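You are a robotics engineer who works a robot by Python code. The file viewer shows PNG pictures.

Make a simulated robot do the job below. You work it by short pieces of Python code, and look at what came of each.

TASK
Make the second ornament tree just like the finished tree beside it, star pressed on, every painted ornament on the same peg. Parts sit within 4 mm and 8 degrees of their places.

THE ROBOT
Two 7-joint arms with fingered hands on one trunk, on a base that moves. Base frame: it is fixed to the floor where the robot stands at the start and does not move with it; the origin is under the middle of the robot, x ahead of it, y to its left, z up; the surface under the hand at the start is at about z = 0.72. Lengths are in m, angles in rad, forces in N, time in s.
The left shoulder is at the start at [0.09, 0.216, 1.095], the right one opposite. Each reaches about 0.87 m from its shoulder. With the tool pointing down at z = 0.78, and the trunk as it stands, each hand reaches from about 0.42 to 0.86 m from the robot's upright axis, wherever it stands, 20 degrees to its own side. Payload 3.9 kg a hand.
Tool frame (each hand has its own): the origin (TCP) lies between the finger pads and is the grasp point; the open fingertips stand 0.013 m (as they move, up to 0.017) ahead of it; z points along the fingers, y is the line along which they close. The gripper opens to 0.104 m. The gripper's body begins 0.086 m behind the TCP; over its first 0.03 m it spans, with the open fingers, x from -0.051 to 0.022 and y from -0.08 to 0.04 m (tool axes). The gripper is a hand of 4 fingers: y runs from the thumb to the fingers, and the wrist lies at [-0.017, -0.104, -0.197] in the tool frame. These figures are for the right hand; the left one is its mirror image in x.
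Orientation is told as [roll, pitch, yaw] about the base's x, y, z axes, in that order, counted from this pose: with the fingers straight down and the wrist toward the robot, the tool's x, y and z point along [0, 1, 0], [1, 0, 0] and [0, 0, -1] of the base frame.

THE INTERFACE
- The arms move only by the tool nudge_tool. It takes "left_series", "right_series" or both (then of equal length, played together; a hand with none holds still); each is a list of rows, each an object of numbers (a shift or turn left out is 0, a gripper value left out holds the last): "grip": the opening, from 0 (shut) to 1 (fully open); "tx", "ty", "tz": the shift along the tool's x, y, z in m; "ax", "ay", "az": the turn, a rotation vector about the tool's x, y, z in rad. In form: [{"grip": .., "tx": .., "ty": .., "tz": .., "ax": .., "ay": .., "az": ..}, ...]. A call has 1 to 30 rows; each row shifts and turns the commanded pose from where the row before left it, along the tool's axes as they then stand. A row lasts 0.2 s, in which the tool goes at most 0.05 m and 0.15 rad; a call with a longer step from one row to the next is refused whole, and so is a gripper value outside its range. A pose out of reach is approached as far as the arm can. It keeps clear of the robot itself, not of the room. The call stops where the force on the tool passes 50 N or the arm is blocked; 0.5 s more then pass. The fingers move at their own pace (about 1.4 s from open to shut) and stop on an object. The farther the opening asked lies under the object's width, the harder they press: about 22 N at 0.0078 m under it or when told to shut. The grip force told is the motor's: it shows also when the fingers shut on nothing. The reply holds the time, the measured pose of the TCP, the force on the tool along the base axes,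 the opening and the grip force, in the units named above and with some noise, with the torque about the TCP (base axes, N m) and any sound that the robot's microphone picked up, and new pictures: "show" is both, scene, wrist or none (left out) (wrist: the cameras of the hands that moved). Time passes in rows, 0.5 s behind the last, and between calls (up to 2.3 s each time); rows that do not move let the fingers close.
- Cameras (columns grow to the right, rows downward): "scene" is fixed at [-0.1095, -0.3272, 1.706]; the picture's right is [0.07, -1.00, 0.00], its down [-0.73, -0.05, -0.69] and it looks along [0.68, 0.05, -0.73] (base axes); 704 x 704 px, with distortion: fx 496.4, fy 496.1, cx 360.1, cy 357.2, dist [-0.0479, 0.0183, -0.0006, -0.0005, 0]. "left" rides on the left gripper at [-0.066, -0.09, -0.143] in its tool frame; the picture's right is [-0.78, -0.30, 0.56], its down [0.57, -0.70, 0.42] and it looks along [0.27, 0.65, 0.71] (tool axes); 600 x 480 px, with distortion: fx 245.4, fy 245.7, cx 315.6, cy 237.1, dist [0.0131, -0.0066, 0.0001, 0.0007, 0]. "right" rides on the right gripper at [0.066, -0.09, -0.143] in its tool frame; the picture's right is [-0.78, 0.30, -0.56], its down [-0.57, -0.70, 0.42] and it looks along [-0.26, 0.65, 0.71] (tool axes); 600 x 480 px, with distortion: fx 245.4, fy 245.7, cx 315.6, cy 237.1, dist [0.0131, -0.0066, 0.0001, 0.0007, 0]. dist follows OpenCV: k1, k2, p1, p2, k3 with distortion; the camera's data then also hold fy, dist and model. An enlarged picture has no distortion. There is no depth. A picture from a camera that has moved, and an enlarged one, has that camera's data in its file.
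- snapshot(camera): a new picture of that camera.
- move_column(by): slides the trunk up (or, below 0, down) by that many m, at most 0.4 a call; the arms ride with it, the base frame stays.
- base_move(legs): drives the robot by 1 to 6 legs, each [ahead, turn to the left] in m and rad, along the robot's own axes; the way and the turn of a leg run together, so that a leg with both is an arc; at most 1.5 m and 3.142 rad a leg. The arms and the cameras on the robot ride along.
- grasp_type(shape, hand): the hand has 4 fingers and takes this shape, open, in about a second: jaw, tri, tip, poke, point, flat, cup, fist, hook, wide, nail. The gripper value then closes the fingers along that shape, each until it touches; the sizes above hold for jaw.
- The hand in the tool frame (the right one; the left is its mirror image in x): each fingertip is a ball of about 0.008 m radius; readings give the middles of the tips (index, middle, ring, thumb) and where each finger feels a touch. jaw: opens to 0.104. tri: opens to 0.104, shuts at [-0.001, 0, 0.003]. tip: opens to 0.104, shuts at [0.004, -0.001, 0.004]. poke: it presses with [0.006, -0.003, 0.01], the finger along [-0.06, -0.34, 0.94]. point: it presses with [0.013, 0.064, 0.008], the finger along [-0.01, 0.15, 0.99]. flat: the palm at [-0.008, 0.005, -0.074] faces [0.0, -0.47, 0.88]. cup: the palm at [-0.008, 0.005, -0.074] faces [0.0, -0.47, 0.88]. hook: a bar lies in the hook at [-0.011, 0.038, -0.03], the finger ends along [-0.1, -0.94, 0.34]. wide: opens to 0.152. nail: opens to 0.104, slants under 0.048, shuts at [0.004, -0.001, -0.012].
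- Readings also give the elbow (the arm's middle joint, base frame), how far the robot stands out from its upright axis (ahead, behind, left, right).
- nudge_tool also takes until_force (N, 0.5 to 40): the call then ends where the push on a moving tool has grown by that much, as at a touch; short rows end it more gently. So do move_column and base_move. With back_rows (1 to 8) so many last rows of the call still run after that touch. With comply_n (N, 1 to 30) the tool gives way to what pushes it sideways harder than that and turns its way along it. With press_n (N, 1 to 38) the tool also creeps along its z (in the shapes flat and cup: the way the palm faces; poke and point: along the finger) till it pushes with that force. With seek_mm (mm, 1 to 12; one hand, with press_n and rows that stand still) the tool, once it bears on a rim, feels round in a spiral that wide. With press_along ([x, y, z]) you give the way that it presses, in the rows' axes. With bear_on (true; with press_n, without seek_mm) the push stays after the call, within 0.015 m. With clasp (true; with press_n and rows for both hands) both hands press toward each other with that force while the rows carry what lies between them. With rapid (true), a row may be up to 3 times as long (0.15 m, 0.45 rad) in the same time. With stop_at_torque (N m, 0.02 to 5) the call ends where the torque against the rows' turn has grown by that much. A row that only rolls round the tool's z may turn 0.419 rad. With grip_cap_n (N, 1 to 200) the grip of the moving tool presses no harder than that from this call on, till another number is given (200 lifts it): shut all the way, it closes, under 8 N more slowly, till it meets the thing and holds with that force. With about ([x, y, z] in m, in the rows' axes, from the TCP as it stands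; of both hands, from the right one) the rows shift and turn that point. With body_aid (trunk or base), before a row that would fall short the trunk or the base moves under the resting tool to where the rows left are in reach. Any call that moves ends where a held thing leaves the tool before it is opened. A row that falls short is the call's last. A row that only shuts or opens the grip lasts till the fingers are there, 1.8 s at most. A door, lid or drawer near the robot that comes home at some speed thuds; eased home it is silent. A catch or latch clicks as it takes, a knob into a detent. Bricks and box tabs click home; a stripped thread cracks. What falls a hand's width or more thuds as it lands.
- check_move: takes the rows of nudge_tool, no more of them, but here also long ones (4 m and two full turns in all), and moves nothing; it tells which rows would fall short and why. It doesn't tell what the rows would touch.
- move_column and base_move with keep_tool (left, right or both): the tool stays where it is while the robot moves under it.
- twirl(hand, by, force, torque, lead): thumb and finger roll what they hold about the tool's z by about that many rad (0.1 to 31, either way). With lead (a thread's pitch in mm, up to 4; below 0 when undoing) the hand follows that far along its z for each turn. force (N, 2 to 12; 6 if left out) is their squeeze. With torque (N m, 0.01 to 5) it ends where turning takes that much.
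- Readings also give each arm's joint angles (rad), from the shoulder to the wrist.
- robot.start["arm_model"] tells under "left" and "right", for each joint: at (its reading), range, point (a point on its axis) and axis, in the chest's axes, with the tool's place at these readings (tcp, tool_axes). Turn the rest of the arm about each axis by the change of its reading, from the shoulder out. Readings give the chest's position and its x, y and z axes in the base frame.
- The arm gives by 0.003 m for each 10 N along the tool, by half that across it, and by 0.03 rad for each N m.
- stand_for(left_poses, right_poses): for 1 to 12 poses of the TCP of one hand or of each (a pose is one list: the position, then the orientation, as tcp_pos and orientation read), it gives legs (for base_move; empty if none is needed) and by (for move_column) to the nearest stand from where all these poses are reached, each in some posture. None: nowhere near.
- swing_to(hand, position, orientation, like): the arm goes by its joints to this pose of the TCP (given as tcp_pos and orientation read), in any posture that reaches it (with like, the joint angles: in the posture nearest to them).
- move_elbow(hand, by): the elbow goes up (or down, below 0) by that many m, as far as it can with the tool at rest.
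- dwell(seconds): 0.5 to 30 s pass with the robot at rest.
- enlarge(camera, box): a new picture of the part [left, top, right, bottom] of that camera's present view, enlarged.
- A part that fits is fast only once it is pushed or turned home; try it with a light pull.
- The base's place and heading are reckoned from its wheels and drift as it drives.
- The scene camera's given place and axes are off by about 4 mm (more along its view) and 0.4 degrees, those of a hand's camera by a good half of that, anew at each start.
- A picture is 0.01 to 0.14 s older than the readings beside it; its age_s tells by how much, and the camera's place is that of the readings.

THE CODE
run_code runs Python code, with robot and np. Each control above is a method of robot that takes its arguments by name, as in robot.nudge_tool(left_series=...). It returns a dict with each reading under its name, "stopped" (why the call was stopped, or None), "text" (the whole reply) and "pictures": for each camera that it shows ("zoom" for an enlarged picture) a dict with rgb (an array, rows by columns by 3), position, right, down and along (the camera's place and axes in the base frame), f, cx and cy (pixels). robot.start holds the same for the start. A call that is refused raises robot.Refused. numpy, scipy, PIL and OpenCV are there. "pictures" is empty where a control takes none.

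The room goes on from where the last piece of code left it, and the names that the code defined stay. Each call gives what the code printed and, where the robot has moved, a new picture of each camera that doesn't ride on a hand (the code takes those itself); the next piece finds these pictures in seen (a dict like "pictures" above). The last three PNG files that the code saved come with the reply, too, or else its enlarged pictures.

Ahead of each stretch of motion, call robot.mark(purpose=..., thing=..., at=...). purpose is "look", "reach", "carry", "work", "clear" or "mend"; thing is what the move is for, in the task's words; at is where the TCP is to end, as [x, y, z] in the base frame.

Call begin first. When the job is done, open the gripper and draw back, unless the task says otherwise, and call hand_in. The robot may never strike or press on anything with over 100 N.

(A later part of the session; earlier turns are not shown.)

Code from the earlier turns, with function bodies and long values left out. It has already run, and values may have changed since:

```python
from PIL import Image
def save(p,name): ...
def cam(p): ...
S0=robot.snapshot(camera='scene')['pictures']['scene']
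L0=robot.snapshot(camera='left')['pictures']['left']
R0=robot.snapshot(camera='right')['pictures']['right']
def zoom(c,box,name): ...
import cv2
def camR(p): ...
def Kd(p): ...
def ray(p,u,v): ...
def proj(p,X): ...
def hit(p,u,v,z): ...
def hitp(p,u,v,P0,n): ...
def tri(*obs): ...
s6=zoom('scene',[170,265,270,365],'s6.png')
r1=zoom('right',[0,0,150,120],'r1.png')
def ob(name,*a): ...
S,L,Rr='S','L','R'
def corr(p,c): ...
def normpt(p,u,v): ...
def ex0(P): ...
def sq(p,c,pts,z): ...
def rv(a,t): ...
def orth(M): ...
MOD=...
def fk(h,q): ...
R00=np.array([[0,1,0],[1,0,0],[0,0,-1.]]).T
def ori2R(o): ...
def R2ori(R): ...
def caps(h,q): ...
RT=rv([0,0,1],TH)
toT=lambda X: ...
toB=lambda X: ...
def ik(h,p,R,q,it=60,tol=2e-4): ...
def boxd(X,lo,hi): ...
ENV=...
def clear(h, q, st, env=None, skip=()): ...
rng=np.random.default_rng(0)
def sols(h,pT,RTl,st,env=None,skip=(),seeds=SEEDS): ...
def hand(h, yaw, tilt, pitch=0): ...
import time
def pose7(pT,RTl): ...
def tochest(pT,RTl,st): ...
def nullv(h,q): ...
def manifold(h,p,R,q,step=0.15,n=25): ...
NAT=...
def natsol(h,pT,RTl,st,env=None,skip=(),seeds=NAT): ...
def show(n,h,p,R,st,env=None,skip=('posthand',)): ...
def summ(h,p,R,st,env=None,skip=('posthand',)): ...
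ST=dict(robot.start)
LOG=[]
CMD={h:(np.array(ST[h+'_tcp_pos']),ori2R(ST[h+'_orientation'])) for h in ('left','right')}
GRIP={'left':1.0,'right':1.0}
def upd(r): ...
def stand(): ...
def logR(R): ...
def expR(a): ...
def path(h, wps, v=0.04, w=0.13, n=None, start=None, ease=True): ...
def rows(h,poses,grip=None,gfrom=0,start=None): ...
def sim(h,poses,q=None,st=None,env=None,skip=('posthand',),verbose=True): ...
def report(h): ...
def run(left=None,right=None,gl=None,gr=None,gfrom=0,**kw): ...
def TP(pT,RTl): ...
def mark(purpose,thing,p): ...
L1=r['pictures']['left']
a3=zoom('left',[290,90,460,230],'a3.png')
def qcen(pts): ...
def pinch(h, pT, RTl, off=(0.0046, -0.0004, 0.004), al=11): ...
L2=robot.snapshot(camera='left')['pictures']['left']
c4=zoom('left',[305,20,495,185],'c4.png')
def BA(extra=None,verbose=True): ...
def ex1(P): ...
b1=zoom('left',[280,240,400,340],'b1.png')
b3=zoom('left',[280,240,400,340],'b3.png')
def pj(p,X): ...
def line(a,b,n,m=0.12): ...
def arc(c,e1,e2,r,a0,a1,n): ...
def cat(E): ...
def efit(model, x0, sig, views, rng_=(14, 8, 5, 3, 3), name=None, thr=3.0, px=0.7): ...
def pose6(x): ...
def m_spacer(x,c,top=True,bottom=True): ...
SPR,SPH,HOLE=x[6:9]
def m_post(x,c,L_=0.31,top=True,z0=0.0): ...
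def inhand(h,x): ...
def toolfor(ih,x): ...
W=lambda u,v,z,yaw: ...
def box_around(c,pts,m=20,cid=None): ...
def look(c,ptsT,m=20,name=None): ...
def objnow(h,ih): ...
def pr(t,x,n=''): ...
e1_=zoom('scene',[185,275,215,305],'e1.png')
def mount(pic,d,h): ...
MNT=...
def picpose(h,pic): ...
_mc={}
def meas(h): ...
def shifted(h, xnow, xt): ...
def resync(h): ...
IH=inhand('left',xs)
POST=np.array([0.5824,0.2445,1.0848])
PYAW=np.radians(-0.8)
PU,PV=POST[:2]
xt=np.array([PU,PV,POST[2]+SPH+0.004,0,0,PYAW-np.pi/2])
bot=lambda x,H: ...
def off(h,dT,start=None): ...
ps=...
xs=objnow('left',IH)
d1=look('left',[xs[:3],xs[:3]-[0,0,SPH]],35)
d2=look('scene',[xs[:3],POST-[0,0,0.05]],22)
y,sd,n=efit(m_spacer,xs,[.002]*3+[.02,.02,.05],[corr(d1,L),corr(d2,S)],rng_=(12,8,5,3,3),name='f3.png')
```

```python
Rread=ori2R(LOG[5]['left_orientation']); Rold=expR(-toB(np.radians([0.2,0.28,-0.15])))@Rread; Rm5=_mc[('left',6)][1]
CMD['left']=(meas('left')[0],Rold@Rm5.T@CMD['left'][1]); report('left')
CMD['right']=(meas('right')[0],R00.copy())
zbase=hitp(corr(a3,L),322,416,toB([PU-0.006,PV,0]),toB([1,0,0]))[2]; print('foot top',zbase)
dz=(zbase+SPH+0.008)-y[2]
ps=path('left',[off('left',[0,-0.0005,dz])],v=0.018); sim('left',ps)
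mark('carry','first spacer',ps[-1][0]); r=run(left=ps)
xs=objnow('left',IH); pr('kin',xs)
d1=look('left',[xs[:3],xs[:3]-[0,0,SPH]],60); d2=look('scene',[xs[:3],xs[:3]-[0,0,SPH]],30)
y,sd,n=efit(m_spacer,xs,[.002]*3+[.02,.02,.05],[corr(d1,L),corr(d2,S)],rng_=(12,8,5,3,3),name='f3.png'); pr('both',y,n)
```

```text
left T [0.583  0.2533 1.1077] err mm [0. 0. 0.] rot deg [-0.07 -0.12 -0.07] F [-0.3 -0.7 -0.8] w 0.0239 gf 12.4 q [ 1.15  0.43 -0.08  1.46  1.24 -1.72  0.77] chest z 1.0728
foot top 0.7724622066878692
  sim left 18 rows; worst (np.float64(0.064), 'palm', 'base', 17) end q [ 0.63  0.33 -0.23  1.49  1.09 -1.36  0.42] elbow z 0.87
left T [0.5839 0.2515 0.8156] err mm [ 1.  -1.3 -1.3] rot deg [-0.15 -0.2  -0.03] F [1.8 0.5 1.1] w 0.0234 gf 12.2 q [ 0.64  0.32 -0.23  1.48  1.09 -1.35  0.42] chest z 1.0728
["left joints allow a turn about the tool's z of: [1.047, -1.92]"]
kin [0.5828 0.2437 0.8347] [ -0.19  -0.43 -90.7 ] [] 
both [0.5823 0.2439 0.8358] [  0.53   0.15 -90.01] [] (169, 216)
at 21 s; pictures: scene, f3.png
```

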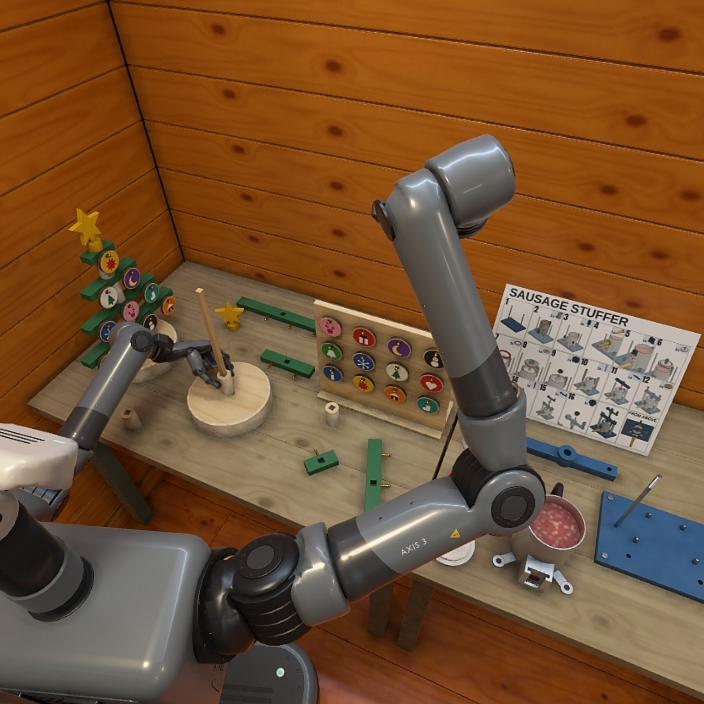

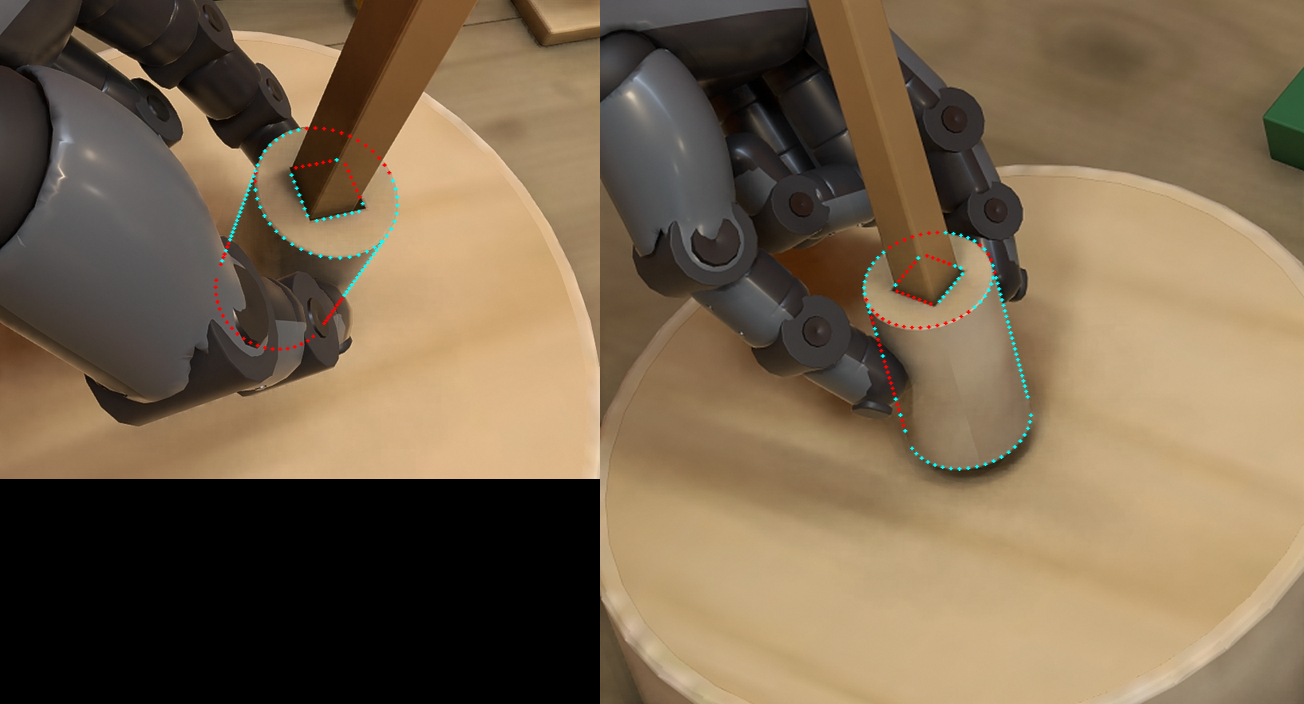

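```python
ps=[off('left',[-0.0003,0,-0.003*i]) for i in range(1,5)]
mark('carry','first spacer',ps[-1][0]); r=run(left=ps,until_force=3)
xs=objnow('left',IH); pr('kin',xs)
d1=look('left',[xs[:3],xs[:3]-[0,0,SPH]],60); d2=look('scene',[xs[:3],xs[:3]-[0,0,SPH]],30)
y,sd,n=efit(m_spacer,xs,[.002]*3+[.02,.02,.05],[corr(d1,L),corr(d2,S)],rng_=(12,8,5,3,3),name='f3.png'); pr('both',y,n)
def pT_(pose): return toT(pose[0]),RT.T@pose[1]
ENV['post']=([PU-.007,PV-.007,0.7],[PU+.007,PV+.007,1.086]); ENV['board']=([0.679,-0.26,0.7],[0.716,0.06,1.023])
tasks={
 'spD -110':('right',*pT_(pinch('right',[0.8566,0.0112,0.756],hand('right',-110,40)))),
 'spD -125':('right',*pT_(pinch('right',[0.8566,0.0112,0.756],hand('right',-125,40)))),
 'spD lo':('right',*pT_(pinch('right',[PU,PV,0.88],hand('right',-20,40)))),'spD hi':('right',*pT_(pinch('right',[PU,PV,1.13],hand('right',-20,40)))),
 'b4 R':('right',[0.908,0.224,0.735],hand('right',-2,6)),
 'b4 lo':('right',[PU,PV-0.06,0.84],hand('right',-1,6)),'b4 hi':('right',[PU,PV-0.06,1.105],hand('right',-1,6)),
 'b2 Lend':('left',[0.753,0.238,0.735],hand('left',-3,15)),'b2 hi':('left',[PU,PV+0.057,1.105],hand('left',-1,15)),
 'b3 R':('right',[0.552,-0.149,0.735],hand('right',111,3)),
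 'b1 R':('right',[0.517,-0.036,0.735],hand('right',-43,0)),'b1 hi':('right',[PU,PV,1.11],hand('right',89,0)),
 'spA L':('left',[0.429,0.42,0.76],hand('left',0,30)),
 'spC R':('right',[0.635,-0.007,0.756],hand('right',-30,40)),
 'star L':('left',[0.816,0.395,0.79],hand('left',30,0)),
}
sts=[(0.16,0.057,0.342,1.12),(0.14,0.12,0.342,1.12),(0.17,0.12,0.342,1.16),(0.12,0.17,0.342,1.1),(0.17,0.17,0.15,1.14),(0.19,0.2,0,1.14)]
for n,(h,p,R) in tasks.items(): print('%-9s'%n,'  '.join(summ(h,p,R,st,skip=('posthand','base')+(('star',) if 'star' in n else ())) for st in sts))
```

```text
left T [0.5846 0.2507 0.8073] err mm [ 2.  -2.1  2.4] rot deg [-0.11 -0.21 -0.15] F [0.3 0.6 0.7] w 0.0234 gf 12.1 q [ 0.63  0.32 -0.24  1.47  1.09 -1.33  0.4 ] chest z 1.0728
STOPPED: stopped in row 4 (left hand): the force on the tool changed by as much as was asked; the commanded pose now lies on the row's line, as far along as the tool got
["left joints allow a turn about the tool's z of: [1.047, -1.92]", "stopped in row 4 (left hand): the force on the tool changed by as much as was asked; the commanded pose now lies on the row's line, as far along as the tool got"]
kin [0.5834 0.2429 0.8264] [ -0.15  -0.43 -90.82] [] 
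both [0.5826 0.2435 0.8285] [  0.32   1.42 -89.77] [] (137, 193)
spD -110   32/ 13b   32/ 14b   32/ 18b   32/ 31b   32/ 21b   32/ 25b
spD -125  -10/-34b    0/-27b    3/-34b   39/ 39b   12/-18b   21/-11b
spD lo     56/ 14s   56/ 21s   51/-10s   45/ 45s   49/ -6s   33/-18s
spD hi     88/ 87s     --        --        --        --        --   
b4 R       55/-15b   55/ -5b   51/-13b   56/  4b   52/  2b   55/ 11b
b4 lo      58/ 47s   58/ 58p   58/ 45s   58/ 58p   58/ 51s   58/ 57s
b4 hi     113/113s     --        --        --        --        --   
b2 Lend    39/-19p   39/-19p   39/-19p   39/-19p   20/-17p  -13/-13p
b2 hi     139/108w  123/ 59w  112/ 51w  107/ 34w     --        --   
b3 R       17/ 17b   17/ 17b   17/ 17b   17/ 17b   17/ 17b   17/ 17b
b1 R       -4/-28s   28/ 10s    0/-10s   54/ 54s   22/ 11s   25/ 14s
b1 hi     176/ 85b  176/ 77b  174/ 76b  176/ 99b  176/102b  176/119b
spA L      18/ 18m   18/ 18m   18/ 18m   18/ -2w   18/ 18m     --   
spC R      32/ 32b   32/ 32b   32/ 32b   32/ 32b   32/ 32b   32/ 32b
star L     73/ 56p   73/ 55m   67/ 50m   71/ 47m   53/  9m   30/-26m
at 23 s; pictures: scene, f3.png
```

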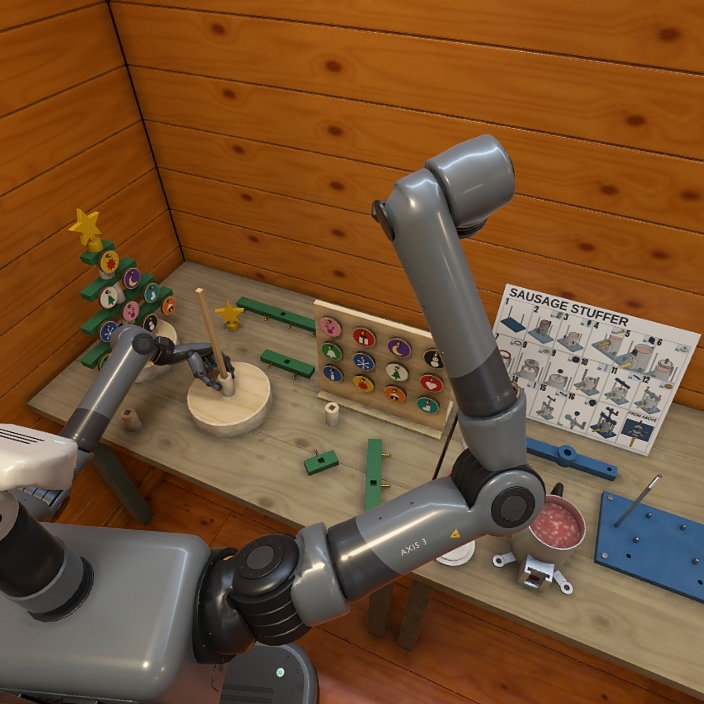

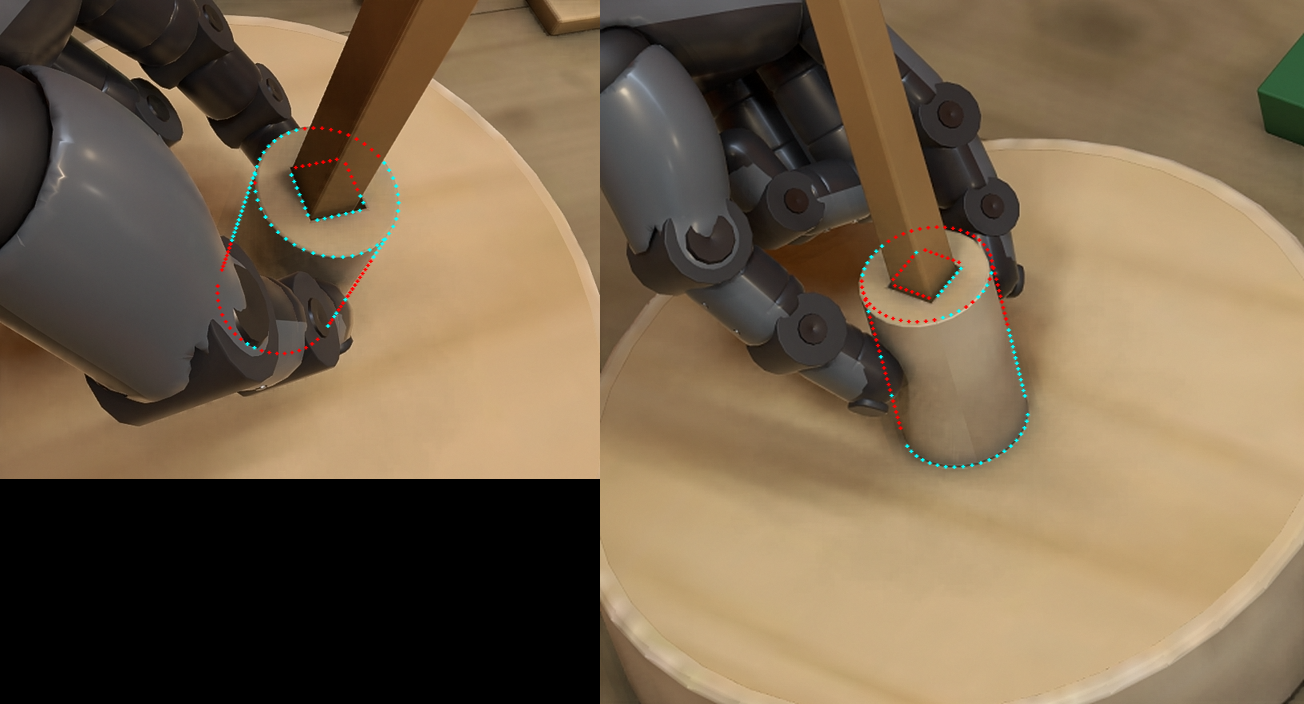

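```python
CMD['left']=(CMD['left'][0],ps[-1][1])
NAT+= [[1.8,0.9,-1.0,2.2,1.4,-1.7,1.8],[2.1,1.0,-1.3,2.0,1.6,-1.6,2.2],[1.6,1.6,-0.8,2.2,1.8,-1.3,1.8],[0.9,0.3,-0.8,0.8,0.2,-1.4,2.6]]
def run(left=None,right=None,gl=None,gr=None,gfrom=0,quiet=False,**kw):
    ser={}; N=max(len(left or []),len(right or [])); old=dict(CMD); full={}
    for h,ps,g in (('left',left,gl),('right',right,gr)):
        if ps:
            full[h]=list(ps)+[ps[-1]]*(N-len(ps)); ser[h+'_series']=rows(h,full[h],g,gfrom)
    r=upd(robot.nudge_tool(**ser,**kw))
    for h,ps,g in (('left',left,gl),('right',right,gr)):
        if ps:
            CMD[h]=ps[-1]
            if g is not None: GRIP[h]=g
            if r['stopped'] or kw.get('press_n') or kw.get('comply_n'):
                pm=meas(h)[0]; i=int(np.argmin([np.linalg.norm(a[0]-pm) for a in full[h]])); CMD[h]=(pm,full[h][i][1])
            if not quiet: report(h)
    extra=[l for l in r['text'].split('\n') if not any(l.startswith(k) for k in ('clock','left_','right_','trunk travel','robot x','stands out','chest ','left joints allow','right joints allow'))]
    if extra: print(extra)
    return r
sts=[(0.13,0.15,0.342,1.12),(0.13,0.15,0.342,1.2),(0.12,0.13,0.5,1.12),(0.14,0.10,0.5,1.12),(0.11,0.15,0.42,1.08),(0.11,0.2,0.25,1.08)]
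for n,(h,p,R) in tasks.items(): print('%-9s'%n,'  '.join(summ(h,p,R,st,skip=('posthand','base')+(('star',) if 'star' in n else ())) for st in sts))
st=sts[0]
for n in ('b4 R','spD -110','b4 hi','spD hi','b2 Lend'):
    h,p,R=tasks[n]; print(n)
    for q,c,ez in natsol(h,p,R,st,skip=('posthand','base'))[::2]: print('   ',np.round(q,2),round(c[0],3),c[1:],'ez %.2f'%ez)
```

```text
spD -110   32/ 19b   32/ 32b   32/ 25b   32/ 19b   32/ 28b   32/ 28b
spD -125   39/ 39b   36/  5b   39/ 39b   39/ 39b   39/ 39b   39/ 39b
spD lo     56/ 29s   56/ 24s   53/ 34s   56/ 26s   29/ 29t   44/ 44t
spD hi       --        --        --        --        --        --   
b4 R       51/  1b   56/ 20b   54/  2b   51/ -8b   50/  0b   54/ 19b
b4 lo      58/ 58p   58/ 58p   58/ 58p   58/ 58p   50/ 50t   58/ 58p
b4 hi        --        --        --        --     120/111b  129/128s
b2 Lend    39/-19p   39/-19p   39/-17p   39/-17p   39/-19p   39/-19p
b2 hi     121/ 41w  133/ 43w  139/ 67w  139/ 89w  122/ 57w   97/ 20w
b3 R       17/ 17b   17/ 17b   17/ 17b   17/ 17b   17/ 17b   17/ 17b
b1 R       43/ 39s   66/ 37s   43/ 41s   18/  9s   12/ 12s   66/ 66t
b1 hi     176/ 94b  176/138b  176/ 83b  176/ 57b  176/ 85b  176/121b
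spA L      18/ 17w   18/ 18m   18/ 18m   18/ 18m   18/ 18m  -35/-37w
spC R      32/ 32b   32/ 32b   32/ 32b   33/ 32b   32/ 32b   32/ 32b
star L     73/ 52m   73/ 58p   50/ 46p   61/ 49p   64/ 55p   71/ 22m
b4 R
    [ 1.16 -0.33  1.28  0.73 -1.11 -0.74  0.32] -0.015 ('fore0', 'post') ez 1.00
    [ 1.02 -0.28  0.9   0.75 -0.85 -0.83  0.4 ] -0.001 ('fore', 'post') ez 0.98
    [ 0.89 -0.19  0.52  0.78 -0.6  -0.92  0.5 ] 0.018 ('fore', 'post') ez 0.95
    [ 0.8  -0.06  0.16  0.82 -0.34 -0.98  0.63] 0.04 ('fore', 'post') ez 0.94
    [ 0.76  0.11 -0.19  0.88 -0.08 -1.02  0.79] 0.051 ('fore', 'board') ez 0.93
    [ 0.78  0.29 -0.52  0.94  0.18 -1.03  0.97] 0.024 ('fore', 'board') ez 0.94
    [ 0.86  0.47 -0.86  1.    0.42 -0.99  1.16] 0.001 ('fore', 'board') ez 0.97
    [ 1.    0.6  -1.21  1.05  0.63 -0.9   1.35] -0.014 ('fore', 'board') ez 1.01
    [ 1.18  0.67 -1.57  1.09  0.81 -0.79  1.53] -0.025 ('fore', 'board') ez 1.05
    [ 1.37  0.66 -1.94  1.11  0.98 -0.64  1.7 ] -0.03 ('fore', 'board') ez 1.10
    [ 1.55  0.58 -2.3   1.12  1.14 -0.48  1.87] -0.016 ('fore', 'board') ez 1.13
spD -110
    [ 0.82 -0.35  0.89  0.95 -1.53 -1.37  2.63] 0.022 ('fore', 'post') ez 0.93
    [ 0.7  -0.23  0.54  0.95 -1.25 -1.51  2.65] 0.032 ('palm', 'board') ez 0.91
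    [ 0.62 -0.08  0.21  0.97 -0.94 -1.64  2.71] 0.032 ('palm', 'board') ez 0.90
    [ 0.58  0.09 -0.09  1.02 -0.62 -1.75  2.8 ] 0.032 ('palm', 'board') ez 0.90
    [ 0.59  0.27 -0.37  1.08 -0.3  -1.84  2.93] 0.02 ('fore', 'board') ez 0.90
b4 hi
spD hi
b2 Lend
    [ 0.55 -0.28 -0.35  1.18  0.08 -1.06  0.27] -0.029 ('fore', 'post') ez 0.90
    [ 0.63 -0.05 -0.63  1.23  0.29 -1.02  0.51] -0.021 ('fore', 'post') ez 0.90
    [ 0.76  0.16 -0.91  1.27  0.49 -0.93  0.75] -0.018 ('wrist', 'post') ez 0.92
    [ 0.94  0.32 -1.21  1.31  0.64 -0.8   0.99] -0.019 ('wrist', 'post') ez 0.97
    [ 1.16  0.4  -1.52  1.34  0.75 -0.64  1.24] -0.011 ('wrist', 'post') ez 1.02
    [ 1.38  0.41 -1.82  1.34  0.79 -0.47  1.52] 0.003 ('wrist', 'post') ez 1.08
    [ 1.55  0.36 -2.09  1.33  0.72 -0.31  1.84] 0.023 ('wrist', 'post') ez 1.12
    [ 1.66  0.3  -2.27  1.29  0.53 -0.18  2.21] 0.038 ('wrist', 'post') ez 1.14
    [ 1.71  0.26 -2.38  1.23  0.25 -0.09  2.59] 0.039 ('wrist', 'post') ez 1.15
at 23 s; pictures: none, as the robot has not moved
```

```python
def allsol(h,p,R,st,N=14,env=None,skip=('posthand','base')):
    m=MOD[h]['lim']; pc,Rc=tochest(p,R,st); out=[]
    for s in NAT+list(rng.uniform(m[:,0]*0.8,m[:,1]*0.8,(N,7))):
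        q,ok=ik(h,pc,Rc,s,it=50,tol=5e-4)
        if ok and not any(np.abs(q-o).max()<0.3 for o in out): out.append(q)
    return out
for st in [(0.13,0.15,0.342,1.12),(0.13,0.15,0.342,1.25),(0.11,0.15,0.342,1.1),(0.12,0.10,0.342,1.1)]:
    print(st)
    for n in ('b4 hi','spD hi'):
        h,p,R=tasks[n]; print(' ',n)
        for q in allsol(h,p,R,st): c=clear(h,q,st,skip=('posthand',)); print('    ',np.round(q,2),round(c[0],3),c[1:])
```

```text
(0.13, 0.15, 0.342, 1.12)
  b4 hi
     [ 1.31  1.2  -0.56  2.16 -1.83  1.93 -1.67] 0.122 ('elbow', 'board')
     [-0.09  2.54  0.63  2.08 -1.15  1.09 -1.78] 0.127 ('fore0', 'self')
     [-0.15  2.45  0.83  2.43  1.85 -1.15  1.76] 0.079 ('fore', 'self')
  spD hi
     [-0.14  2.52  0.8   2.16 -1.32  1.02 -0.81] 0.106 ('fore', 'self')
     [ 1.3   1.09 -0.52  2.26 -1.98  1.92 -0.84] 0.105 ('elbow', 'board')
(0.13, 0.15, 0.342, 1.25)
  b4 hi
     [-0.58  2.54  0.88  2.21 -1.6   1.01 -1.39] 0.155 ('wrist', 'self')
     [ 2.41  1.29 -2.16  2.32 -1.76  1.09 -1.28] 0.155 ('wrist', 'self')
  spD hi
     [ 0.22 -0.12 -0.66  2.43 -0.57 -1.98  1.44] -0.049 ('elbow', 'self')
     [ 0.8   0.92 -0.48  2.45 -2.44  1.9  -0.91] 0.121 ('wrist', 'self')
     [ 1.8   1.31 -1.46  2.43 -2.05  1.39 -0.42] 0.121 ('wrist', 'self')
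     [ 2.88  0.77 -2.49  2.37 -1.79  0.64 -0.03] 0.021 ('elbow', 'self')
(0.11, 0.15, 0.342, 1.1)
  b4 hi
     [ 1.26  1.19 -0.58  2.44  1.35 -1.98  1.75] 0.117 ('elbow', 'board')
     [ 1.56  1.41 -0.9   2.46  1.49 -1.73  1.78] 0.13 ('wrist', 'self')
     [ 1.95  1.5  -1.31  2.48  1.56 -1.55  1.79] 0.126 ('fore', 'self')
     [-0.05  2.54  0.72  2.34  1.94 -1.08  1.65] 0.082 ('fore', 'self')
     [ 1.62  1.38 -0.92  2.09 -1.68  1.72 -1.7 ] 0.171 ('cam', 'post')
     [-1.01  2.32  1.63  2.32  1.58 -1.49  1.72] 0.119 ('fore', 'self')
  spD hi
     [-1.12  2.34  1.74  2.43  1.37 -1.44  2.62] 0.098 ('fore', 'self')
     [ 2.28  1.44 -1.61  2.2  -1.62  1.35 -0.78] 0.145 ('wrist', 'self')
     [ 2.92  1.29 -2.33  2.18 -1.43  1.02 -0.8 ] 0.126 ('fore', 'self')
     [-0.12  2.54  0.74  2.08 -1.27  1.   -0.91] 0.115 ('fore', 'self')
     [-1.02  2.38  1.7   2.05 -1.65  1.4  -0.86] 0.145 ('wrist', 'self')
(0.12, 0.1, 0.342, 1.1)
  b4 hi
     [ 1.44  1.06 -0.77  2.36  1.34 -1.97  1.85] 0.109 ('elbow', 'board')
     [ 1.99  1.31 -1.33  2.39  1.55 -1.59  1.9 ] 0.135 ('fore', 'self')
     [-0.76  2.54  1.38  1.86 -1.42  1.4  -1.68] 0.164 ('fore0', 'self')
     [-0.52  2.54  1.2   2.24  1.78 -1.28  1.79] 0.101 ('fore', 'self')
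  spD hi
     [ 1.41  0.96 -0.79  2.43  1.12 -1.96  2.66] 0.093 ('elbow', 'board')
     [ 2.01  1.26 -1.36  2.47  1.37 -1.52  2.79] 0.11 ('wrist', 'self')
     [ 1.96  1.21 -1.23  2.1  -1.74  1.55 -0.69] 0.152 ('wrist', 'self')
     [-1.11  2.54  1.75  2.33  1.36 -1.48  2.71] 0.108 ('fore', 'self')
     [-0.77  2.53  1.45  2.33  1.48 -1.32  2.73] 0.096 ('fore', 'self')
     [ 1.6   1.06 -0.82  2.09 -1.92  1.8  -0.77] 0.139 ('elbow', 'board')
at 23 s; pictures: none, as the robot has not moved
```

```python
def track(h,poses,q,st,env=None,skip=('posthand','base'),avoid=0.35):
    # least-motion tracking with a soft push away from the joint limits
    m=MOD[h]['lim']; q=np.array(q,float); worst=(9,); mg=9; qs=[]
    for i,(p,R) in enumerate(poses):
        pc,Rc=tochest(toT(p),RT.T@R,st); q,ok=ik(h,pc,Rc,q,it=25,tol=7e-4)
        if not ok: return None
        for k in range(3):
            gq=np.maximum(0,m[:,0]+avoid-q)-np.maximum(0,q-(m[:,1]-avoid))
            if not gq.any(): break
            v=nullv(h,q); q2,ok=ik(h,pc,Rc,np.clip(q+v*np.clip(v@gq,-0.08,0.08),m[:,0]+0.03,m[:,1]-0.03),it=6,tol=7e-4)
            if ok: q=q2
        c=clear(h,q,st,env,skip); qs.append(q); mg=min(mg,(q-m[:,0]).min(),(m[:,1]-q).min())
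        if c[0]<worst[0]: worst=(round(float(c[0]),3),c[1],c[2],i)
    return worst,round(float(mg),2),qs
Hb=hand('right',-2,6)
seq_b4=path('right',[TP([0.90,0.224,0.80],Hb),TP([0.80,0.21,1.06],Hb),TP([0.68,0.19,1.11],Hb),TP([PU,PV-0.06,1.105],Hb),TP([PU,PV-0.06,0.84],Hb)],start=TP([0.908,0.224,0.735],Hb),v=0.05,ease=False)
seq_b4=[TP([0.908,0.224,0.735],Hb)]+seq_b4
pD=lambda p,yaw:pinch('right',p,hand('right',yaw,40))
g=pD([0.8566,0.0112,0.756],-115)
seq_D=[g]+path('right',[pD([0.85,0.03,0.82],-112),pD([0.80,0.12,1.0],-80),pD([0.68,0.18,1.13],-40),pD([PU,PV,1.13],-18),pD([PU,PV,0.88],-18)],start=g,v=0.05,w=0.2,ease=False)
def best_for(seq,st,h='right'):
    out=[]; p,R=pT_(seq[0]); pc,Rc=tochest(p,R,st)
    for fam,seeds in (('-',[[0.76,0.11,-0.19,0.88,-0.08,-1.02,0.79],[0.58,0.09,-0.09,1.02,-0.62,-1.75,2.8]]),('+',[[0.8,0.2,-0.3,0.8,-2.5,1.0,-2.0],[0.8,0.2,-0.3,0.8,2.5,1.5,-0.5],[0.8,0.6,-1.2,0.8,-2.3,1.5,0]])):
        for s in seeds:
            q,ok=ik(h,pc,Rc,s,it=50,tol=5e-4)
            if ok and (q[5]>0)==(fam=='+'):
                ms=[qq for qq in manifold(h,pc,Rc,q,0.35,7) if clear(h,qq,st,skip=('base',))[0]>0.02]
                for qq in ms[::max(1,len(ms)//3)]:
                    t=track(h,seq,qq,st)
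                    if t: out.append((t[0],t[1],fam,np.round(qq,2),np.round(t[2][-1],2)))
                break
    return sorted(out,key=lambda a:-min(a[0][0],0.04)-0.05*min(a[1],0.2))
t0=time.time()
for st in [(0.12,0.10,0.342,1.1),(0.15,0.054,0.342,1.12),(0.10,0.15,0.342,1.08)]:
    print(st)
    for nm,seq in (('b4',seq_b4),('D',seq_D)):
        o=best_for(seq,st)
        for fam in '-+':
            for a in [a for a in o if a[2]==fam][:2]: print('  ',nm,*a)
print(time.time()-t0)
```

```text
(0.12, 0.1, 0.342, 1.1)
   b4 (0.023, 'fore', 'board', 2) 0.03 - [ 0.94  0.16 -0.47  0.7   0.12 -0.99  0.97] [ 0.91  0.98 -1.27  2.41  0.49 -1.7   1.97]
(0.15, 0.054, 0.342, 1.12)
(0.1, 0.15, 0.342, 1.08)
4.671741247177124
at 23 s; pictures: none, as the robot has not moved
```

```python
ENV['star']=([0.80,0.355,0.7],[0.835,0.435,0.823])
far={'b4 L':('left',[0.911,0.344,0.735],hand('left',-2,4)),
 'spD -110':tasks['spD -110'],'spD -120':('right',*pT_(pD([0.8566,0.0112,0.756],-120)))}
sts=[(0.15,0.15,0,1.08),(0.17,0.2,0,1.1),(0.18,0.10,0,1.1),(0.18,0.15,0.12,1.1),(0.17,0.22,-0.1,1.1),(0.19,0.17,0,1.16)]
for n,(h,p,R) in far.items(): print('%-9s'%n,'  '.join(summ(h,p,R,st,skip=('posthand','base')) for st in sts))
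def orn(h,roll,tilt):
    # pinch frame for a disc facing -u; roll 0: pinch level, index side up; roll>0: thumb goes up; tilt: fingers dip from the disc's normal
    R=hand(h,-90 if h=='right' else 90,90); s=1 if h=='right' else -1
    return R@rv([0,0,1],s*np.radians(roll))@rv([0,1,0],-s*np.radians(tilt))
print(orn('right',45,30)@[-0.017,-0.104,-0.197],orn('right',0,30)@[-0.017,-0.104,-0.197],orn('left',45,30)@[0.017,-0.104,-0.197])
work={k:tasks[k] for k in ['spD lo','spD hi','b2 Lend','b2 hi','b3 R','b1 R','b1 hi','spA L','spC R','star L','b4 hi']}
work['b4L hi']=('left',[PU,PV+0.06,1.105],hand('left',-1,4)); work['b4L lo']=('left',[PU,PV+0.06,0.84],hand('left',-1,4))
for roll in (0,40):
    for nm,p in dict(bTL=(0.692,0.016,0.98),bBR=(0.692,-0.217,0.83),tBL=(0.556,0.361,0.82),tBR=(0.556,0.128,0.82),tT=(0.556,0.2445,1.043)).items():
        work['o%d %s'%(roll,nm)]=('right',*pT_(pinch('right',p,orn('right',roll,30))))
sts=[(0.05,0.15,0,1.1),(0.05,0.2,0,1.1),(0.08,0.15,0,1.1),(0.02,0.15,0,1.1),(0.06,0.1,0,1.1),(0.05,0.15,0.12,1.1)]
for n,(h,p,R) in work.items(): print('%-9s'%n,'  '.join(summ(h,p,R,st,skip=('posthand','base')+(('star',) if 'star' in n else ())) for st in sts))
```

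```text
b4 L        2/  2s    2/-19m    2/  2s    2/  2s    2/-41m    2/ -4m
spD -110   32/ 23b   32/ 26b   32/ 21b   32/ 15b   32/ 24b   32/ 28b
spD -120   22/  1b   36/ 36b    9/-12b   36/ 30b   36/ 36b    5/-13b
[-0.1791  0.0143  0.1328] [-0.1791  0.104   0.0838] [-0.1791 -0.0143  0.1328]
spD lo     56/ 56p   56/ 56p   56/ 56p   56/ 56p   56/ 56p   56/ 56p
spD hi    178/177s  178/177s  150/147s  192/192p  169/167s  177/176s
b2 Lend    39/-19p   39/-19p   39/-17p   39/-19p   39/-18p   39/-19p
b2 hi     110/ 65w   92/ 39w   88/ 56w  130/ 74w  128/ 94w  125/ 67w
b3 R       17/ 17b   17/ 17b   17/ 17b   17/ 17b   17/ 17b   17/ 17b
b1 R       66/ 66t   66/ 66t   66/ 66s   66/ 66t   66/ 53s   66/ 66t
b1 hi     176/176p  176/176p  176/176p  176/176p  176/176p  176/176p
spA L      18/ 18m   -1/-14w   18/ 18m   18/ 18m   18/ 18m   18/ 16w
spC R      32/ 32b   32/ 32b   32/ 32b   32/ 32b   32/ 32b   32/ 32b
star L     71/ 58p   70/ 36m   72/ 40m   64/ 54p   70/ 53p   66/ 56p
b4 hi     171/171p  171/171p  171/171p  171/171p  171/171p  171/171p
b4L hi    109/ 77w   94/ 55w  101/ 70w  128/ 86w  127/103w  135/ 80w
b4L lo     59/ 59p   59/ 59p   59/ 59p   59/ 59p   59/ 59p   59/ 59p
o0 bTL     41/ 41b   41/ 41b   41/ 41b   41/ 41b   41/ 41b   41/ 41b
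o0 bBR     41/ 41b   41/ 41b   41/ 41b   41/ 41b   41/ 41b   41/ 41b
o0 tBL       --      67/ 67m     --        --        --      67/ 67m
o0 tBR    -10/-36s   18/-14s   -8/-40s   -7/-42s  -44/-73s    7/-20s
o0 tT     115/115s  112/112s   85/ 85s  139/139s  114/114s  130/130s
o40 bTL    41/ 41b   41/ 41b   41/ 41b   41/ 41b   41/ 41b   41/ 41b
o40 bBR    41/ 41b   41/ 41b   41/ 41b   41/ 41b   41/ 41b   41/ 41b
o40 tBL    80/ 80t   81/ 80t   80/ 80t   80/ 80t   81/ 80t   81/ 80t
o40 tBR   -63/-63s  -33/-33s  -76/-76s  -57/-57s  -105/-105s  -62/-62s
o40 tT    114/113s  114/113s   86/ 84s  143/143s  105/104s  123/122s
at 23 s; pictures: none, as the robot has not moved
```

```python
print('star tips',[toT(tri(*[(corr(p,c),u,v) for c,p,u,v in o])[0]) for o in ([(S,s6,317,329),(L,a3,31,86),(L,c4,70,82)],[(S,s6,518,317),(L,a3,159,100),(L,c4,201,110)],[(S,s6,378,410),(L,a3,47,169),(L,c4,80,180)],[(S,s6,499,408),(L,a3,122,172),(L,c4,156,189)])])
STAR=dict(R=0.04,r=0.018,zc=0.061,t=0.009,cr=0.0145,ch=0.022)
def m_star(x,c):
    # origin: middle of the collar's underside; the plate's normal is the frame's x
    p,R=pose6(x); e1,e2,e3=R.T; Ro,ri,zc,t,cr,ch=x[6:12] if len(x)>6 else [STAR[k] for k in('R','r','zc','t','cr','ch')]; E=[]
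    sg=np.sign((c-p)@e1); V=lambda s:[p+zc*e3+s*t/2*e1+(Ro if i%2==0 else ri)*(np.cos(i*np.pi/5)*e3+np.sin(i*np.pi/5)*e2) for i in range(10)]
    F,B=V(sg),V(-sg); cen=p+zc*e3
    for i in range(10):
        a,b=F[i],F[(i+1)%10]; E.append(line(a,b,8,0.15))
        nn=np.cross(b-a,e1); nn*=np.sign(nn@((a+b)/2-cen-sg*t/2*e1))
        if nn@(c-(a+b)/2)/np.linalg.norm(nn)/np.linalg.norm(c-a)>0.15: E.append(line(B[i],B[(i+1)%10],6,0.2))
    d=c-p; dh=d-(d@e3)*e3; D=np.linalg.norm(dh); f1=dh/D; f2=np.cross(e3,f1); th=np.arccos(cr/D)
    for s in (1,-1):
        q=p+cr*(np.cos(th)*f1+s*np.sin(th)*f2); E.append(line(q,q+ch*e3,8))
    E.append(arc(p,f1,f2,cr,-th*0.9,th*0.9,16)); E.append(arc(p+ch*e3,f1,f2,cr,-th*0.8,th*0.8,12))
    return cat(E)
def frozen(model,x0):
    # keeps the visible edges of the first guess, so that the point count stays fixed
    return model
ZT=0.7215
try:
    xst,sd,n=efit(m_star,[0.8161,0.3947,ZT,0,0,np.radians(25),0.04,0.018,0.06,0.009,0.0145,0.022],[.003,.003,.002,1e-5,1e-5,.2]+[.003]*6,[corr(s6,S),corr(c4,L)],rng_=(14,10,8,5,3,3),name='f1.png'); pr('star',xst,n)
except Exception as e: print('err',e)
```

```text
star tips [array([0.7932, 0.428 , 0.7942]), array([0.8317, 0.3583, 0.792 ]), array([0.8031, 0.4158, 0.7452]), array([0.8225, 0.3709, 0.7471])]
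star [0.8164 0.3956 0.7213] [-0.   -0.   26.64] [0.0403 0.0182 0.0583 0.0121 0.0157 0.0214] (256, 294)
at 23 s; pictures: f1.png
```

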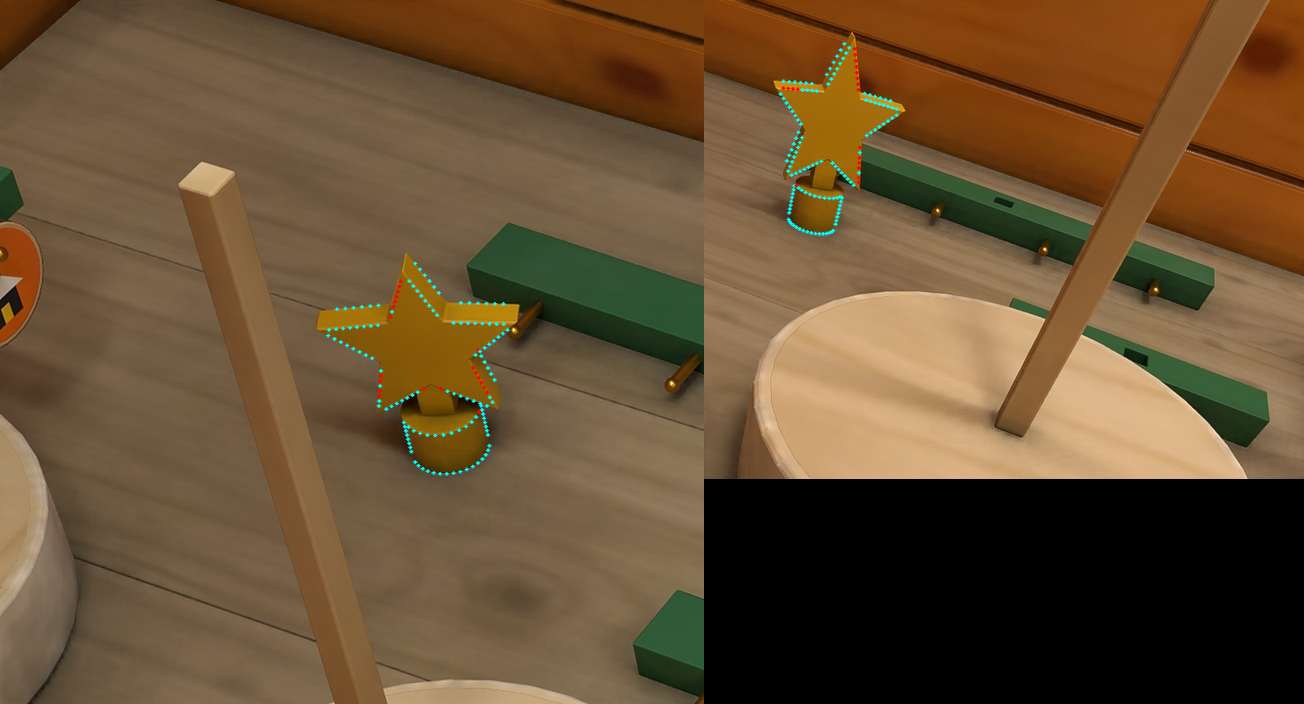

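```python
far={'b4 R':('right',[0.908,0.227,0.735],hand('right',-2,2)),'spD -110':tasks['spD -110']}
Hb=hand('right',-1,2)
work={'b4 hi':('right',[PU,PV-0.057,1.105],Hb),'spD hi':('right',*pT_(pD([PU,PV,1.13],-13))),'spD hi-40':('right',*pT_(pD([PU,PV,1.13],-40)))}
work.update({k:tasks[k] for k in ['b2 Lend','b2 hi','b1 R','spA L','star L']})
work['spA L2']=('left',[0.429,0.42,0.76],hand('left',70,30))
work['star side']=('left',[0.816,0.395,0.79],hand('left',28,0,-25))
for nm,p in dict(tBL=(0.556,0.361,0.82),tBR=(0.556,0.128,0.82)).items(): work['o0 '+nm]=('right',*pT_(pinch('right',p,orn('right',0,30))))
sts=[(0.094,0.197,0.17),(0.12,0.19,0.17),(0.08,0.18,0.342),(0.10,0.15,0.342),(0.13,0.22,0.05),(0.13,0.15,0.17)]
for z in (1.0,1.07):
    for n,(h,p,R) in far.items(): print('%-9s'%n,z,'  '.join(summ(h,p,R,st+(z,),skip=('posthand','base')) for st in sts))
for z in (1.07,1.15):
    for n,(h,p,R) in work.items(): print('%-9s'%n,z,'  '.join(summ(h,p,R,st+(z,),skip=('posthand','base')+(('star',) if 'star' in n else ())) for st in sts))
```

```text
b4 R      1.0  52/ 40b   51/ 17b   53/ 23b   53/  7b   50/ 29b   54/  8b
spD -110  1.0  32/ 28b   32/ 28t   32/ 31b   32/ 21t   32/ 26b   32/ 24b
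b4 R      1.07  54/ 54b   51/ 28b   55/ 34b   51/ 17b   54/ 42b   51/ 21b
spD -110  1.07  32/ 32b   32/ 26b   32/ 29b   32/ 21b   32/ 32b   32/ 20b
b4 hi     1.07 157/157s  132/132s  156/146b  145/131b  128/128s  128/128s
spD hi    1.07 131/130s  106/106s  127/127s  117/109b  104/104s  104/103s
spD hi-40 1.07 111/111s   86/ 86s  118/118s  108/108s   77/ 77s     --   
b2 Lend   1.07  39/-16p   39/-15p   12/-19p   39/-19p   32/-11p   39/-17p
b2 hi     1.07  84/ 26w   73/ 23w  118/ 46w  126/ 56w   41/  4w   85/ 43w
b1 R      1.07  66/ 66t   63/ 52s   66/ 66t   59/ 59s   66/ 66t   45/ 35s
spA L     1.07 -27/-28w  -15/-17w   18/ -8w   18/ 16w     --      18/ 18m
star L    1.07  71/ 18m   66/  0m   61/ 52p   66/ 59p   39/-30m   66/  9m
spA L2    1.07 -21/-26s  -81/-81s   37/ -2s   18/ -6s     --        --   
star side 1.07  50/ 19p   46/ 14m   49/ 19p   50/ 18p   31/  5m   50/ 18p
o0 tBL    1.07  67/ 67m   67/ 61p   67/ 59p   67/ 61p   60/ 60s   67/ 67m
o0 tBR    1.07 -20/-46s  -46/-46s  -19/-19s  -45/-45s  -30/-51s  -67/-67s
b4 hi     1.15 157/156s  132/132s  155/155s  144/138b  128/128s  128/128s
spD hi    1.15 129/129s     --        --        --        --        --   
spD hi-40 1.15 107/107s     --        --        --        --        --   
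b2 Lend   1.15  39/-19p   39/-18p    6/-18p   39/-18p   26/-15p   39/-19p
b2 hi     1.15  90/ 24w   86/ 11w  139/ 44w  139/ 55w   46/ 46w   97/ 33w
b1 R      1.15  66/ 66t   66/ 58s   66/ 66t   66/ 60s   66/ 63s   66/ 33s
spA L     1.15  18/-22w   18/-12w   18/  1w   18/ 18m    4/-21w   18/ 18m
star L    1.15  74/ 44m   54/ 28m     --      63/ 51p   54/  5m   58/ 37m
spA L2    1.15   1/-29s  -19/-33s   38/-18s   31/ -5s  -44/-51s    9/-11s
star side 1.15  50/ 22p   50/ 21p   49/ 26p   50/ 21p   21/ 20p   50/ 20p
o0 tBL    1.15  67/ 67m   67/ 67m   68/ 68m   67/ 67m   60/ 60s   68/ 68m
o0 tBR    1.15 -23/-23s  -45/-45s  -25/-25s  -53/-53s  -42/-61s  -77/-77s
at 23 s; pictures: none, as the robot has not moved
```

```python
qL=corr(L0,L); print('left wall at floor',toT(hit(qL,383,406,0)),toT(hit(qL,399,478,0)))
print('corner',toT(tri((corr(S0,S),186,263),(corr(r1,Rr),519,180))[0]), toT(hit(corr(r1,Rr),522,179,ZT)))
park=(np.array([0.47,0.10,1.2]),RT@hand('left',12,25))
ps=path('left',[off('left',[0.004,0.035,0.03]),(toB([0.52,0.33,0.98]),CMD['left'][1]),park],v=0.045)
ps=[CMD['left']]*2+ps
qs=sim('left',ps); t=robot.check_move(left_series=rows('left',ps))['text'].split('\n')[0]; print(t)
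if t.startswith('every'):
    mark('clear','first spacer',park[0])
    r=run(left=ps,gl=0.55,grip_cap_n=200)
```

```text
left wall at floor [0.3244 0.7018 0.    ] [0.0716 0.6739 0.    ]
corner [1.028  0.7273 0.7156] [1.0292 0.7248 0.7215]
  sim left 15 rows; worst (np.float64(0.037), 'wrist', 'm3', 3) end q [ 1.18  0.82 -0.07  2.14  1.42 -1.98  1.26] elbow z 1.06
every row is in reach
left T [0.4085 0.2537 1.1996] err mm [-0.7  1.8 -0.4] rot deg [ 0.05 -0.16 -0.07] F [ 0.4  0.5 -0.5] w 0.059 gf 0.1 q [ 1.21  1.08 -0.19  2.15  1.59 -1.74  1.27] chest z 1.0743
at 28 s; pictures: scene
```

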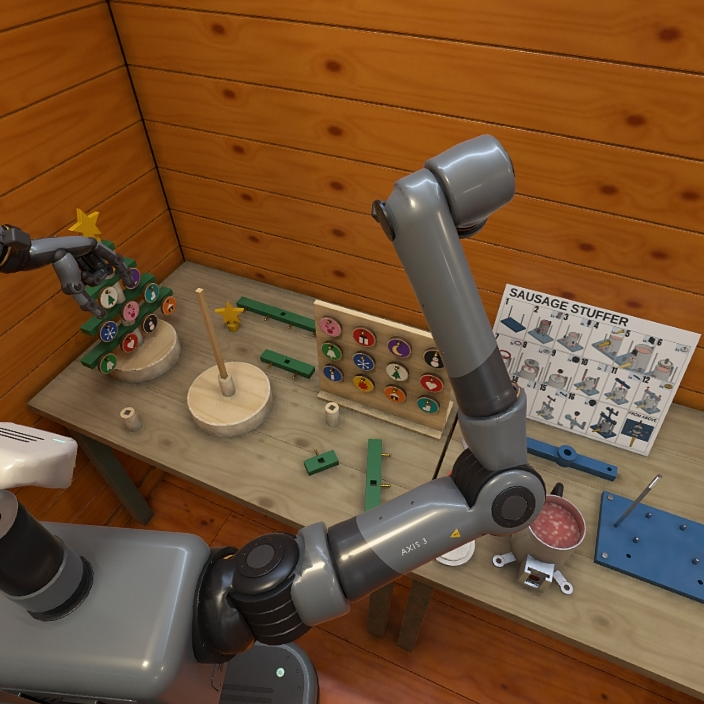

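```python
im=cv2.resize(L0['rgb'][380:480,260:460],None,fx=4,fy=4,interpolation=cv2.INTER_CUBIC); Image.fromarray(np.clip(im*1.8,0,255).astype(np.uint8)).save('w1.png')
S1=robot.snapshot(camera='scene')['pictures']['scene']; im=S1['rgb'].copy(); q_=corr(S1,S)
for z in (0.0,0.7215,1.0,1.2):
    for vw,col in ((0.745,(0,255,255)),):
        for a in proj(q_,toB(np.array([[u,vw,z] for u in np.arange(0.0,1.06,0.03)]))): cv2.circle(im,(int(a[0]),int(a[1])),1,col,-1)
for a in proj(q_,toB(np.array([[1.05,0.745,z] for z in np.arange(0.7,1.5,0.03)]))): cv2.circle(im,(int(a[0]),int(a[1])),1,(0,255,0),-1)
Image.fromarray(im).save('w2.png')
L3=robot.snapshot(camera='left')['pictures']['left']; save(L3,'L3.png')
```

```text
at 28 s; pictures: w1.png, w2.png, L3.png
```

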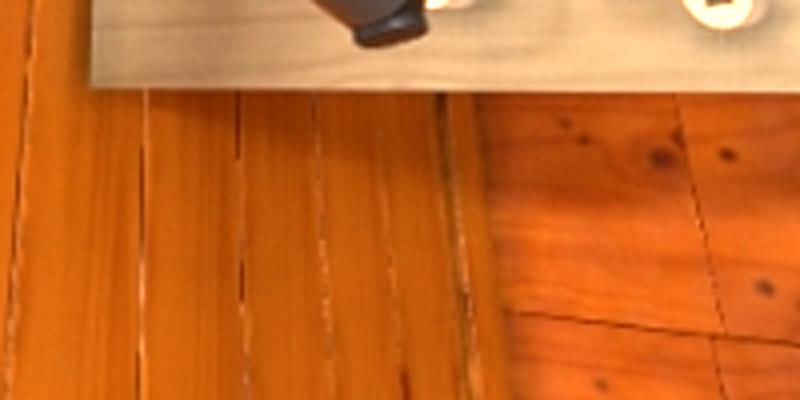

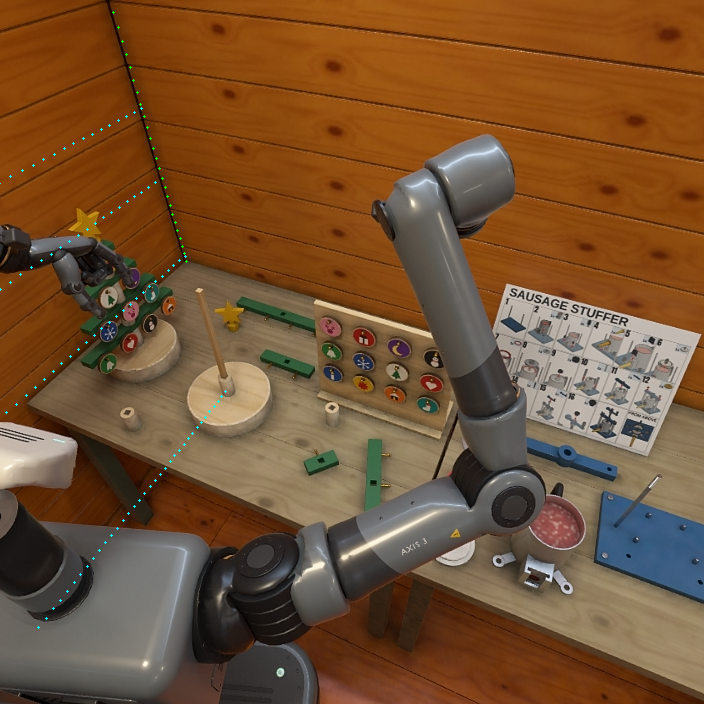

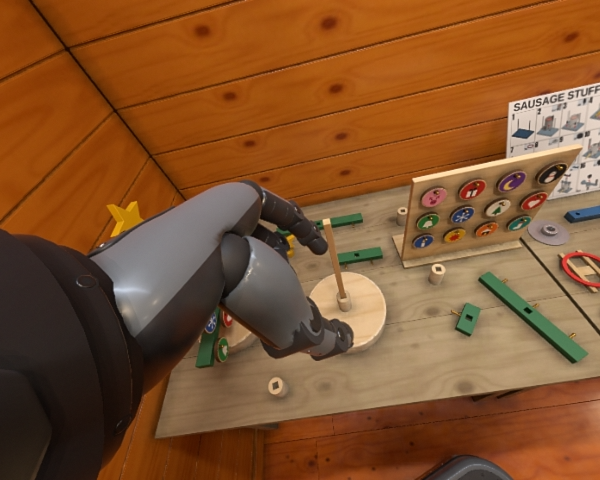

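```python
tgt=np.array([0.092,0.165]); st0=stand(); d=tgt-np.array(st0[:2]); b=np.arctan2(d[1],d[0]); D=np.linalg.norm(d); hf=0.32
sts=[(st0[0],st0[1],a,st0[3]) for a in np.linspace(st0[2],b,6)]+[(*(np.array(st0[:2])+d*t),b,st0[3]) for t in np.linspace(0,1,5)]+[(*tgt,a,st0[3]) for a in np.linspace(b,hf,8)]
res={h:min((clear(h,np.array(ST[h+'_joint angles']),s,{k:v for k,v in ENV.items()}) for s in sts),key=lambda c:c[0]) for h in ('left','right')}; print(res,b-st0[2],D,hf-b)
if min(c[0] for c in res.values())>0.03:
    robot.mark(purpose='reach',thing='long bar',at=[float(x) for x in toB([0.72,-0.06,1.268])])
    r=upd(robot.base_move(legs=[[0.0,float(b-st0[2])],[float(D),0.0],[0.0,float(hf-b)]])); print(r['text']); print(stand()); print(cam(r['pictures']['scene']))
```

```text
{'left': (np.float64(0.0018887645214380952), 'elbow', 'walll'), 'right': (np.float64(0.06629801309919542), 'elbow', 'post')} 0.718525288485784 0.18772987992560727 -0.7406098218766726
at 28 s; pictures: none, as the robot has not moved
```

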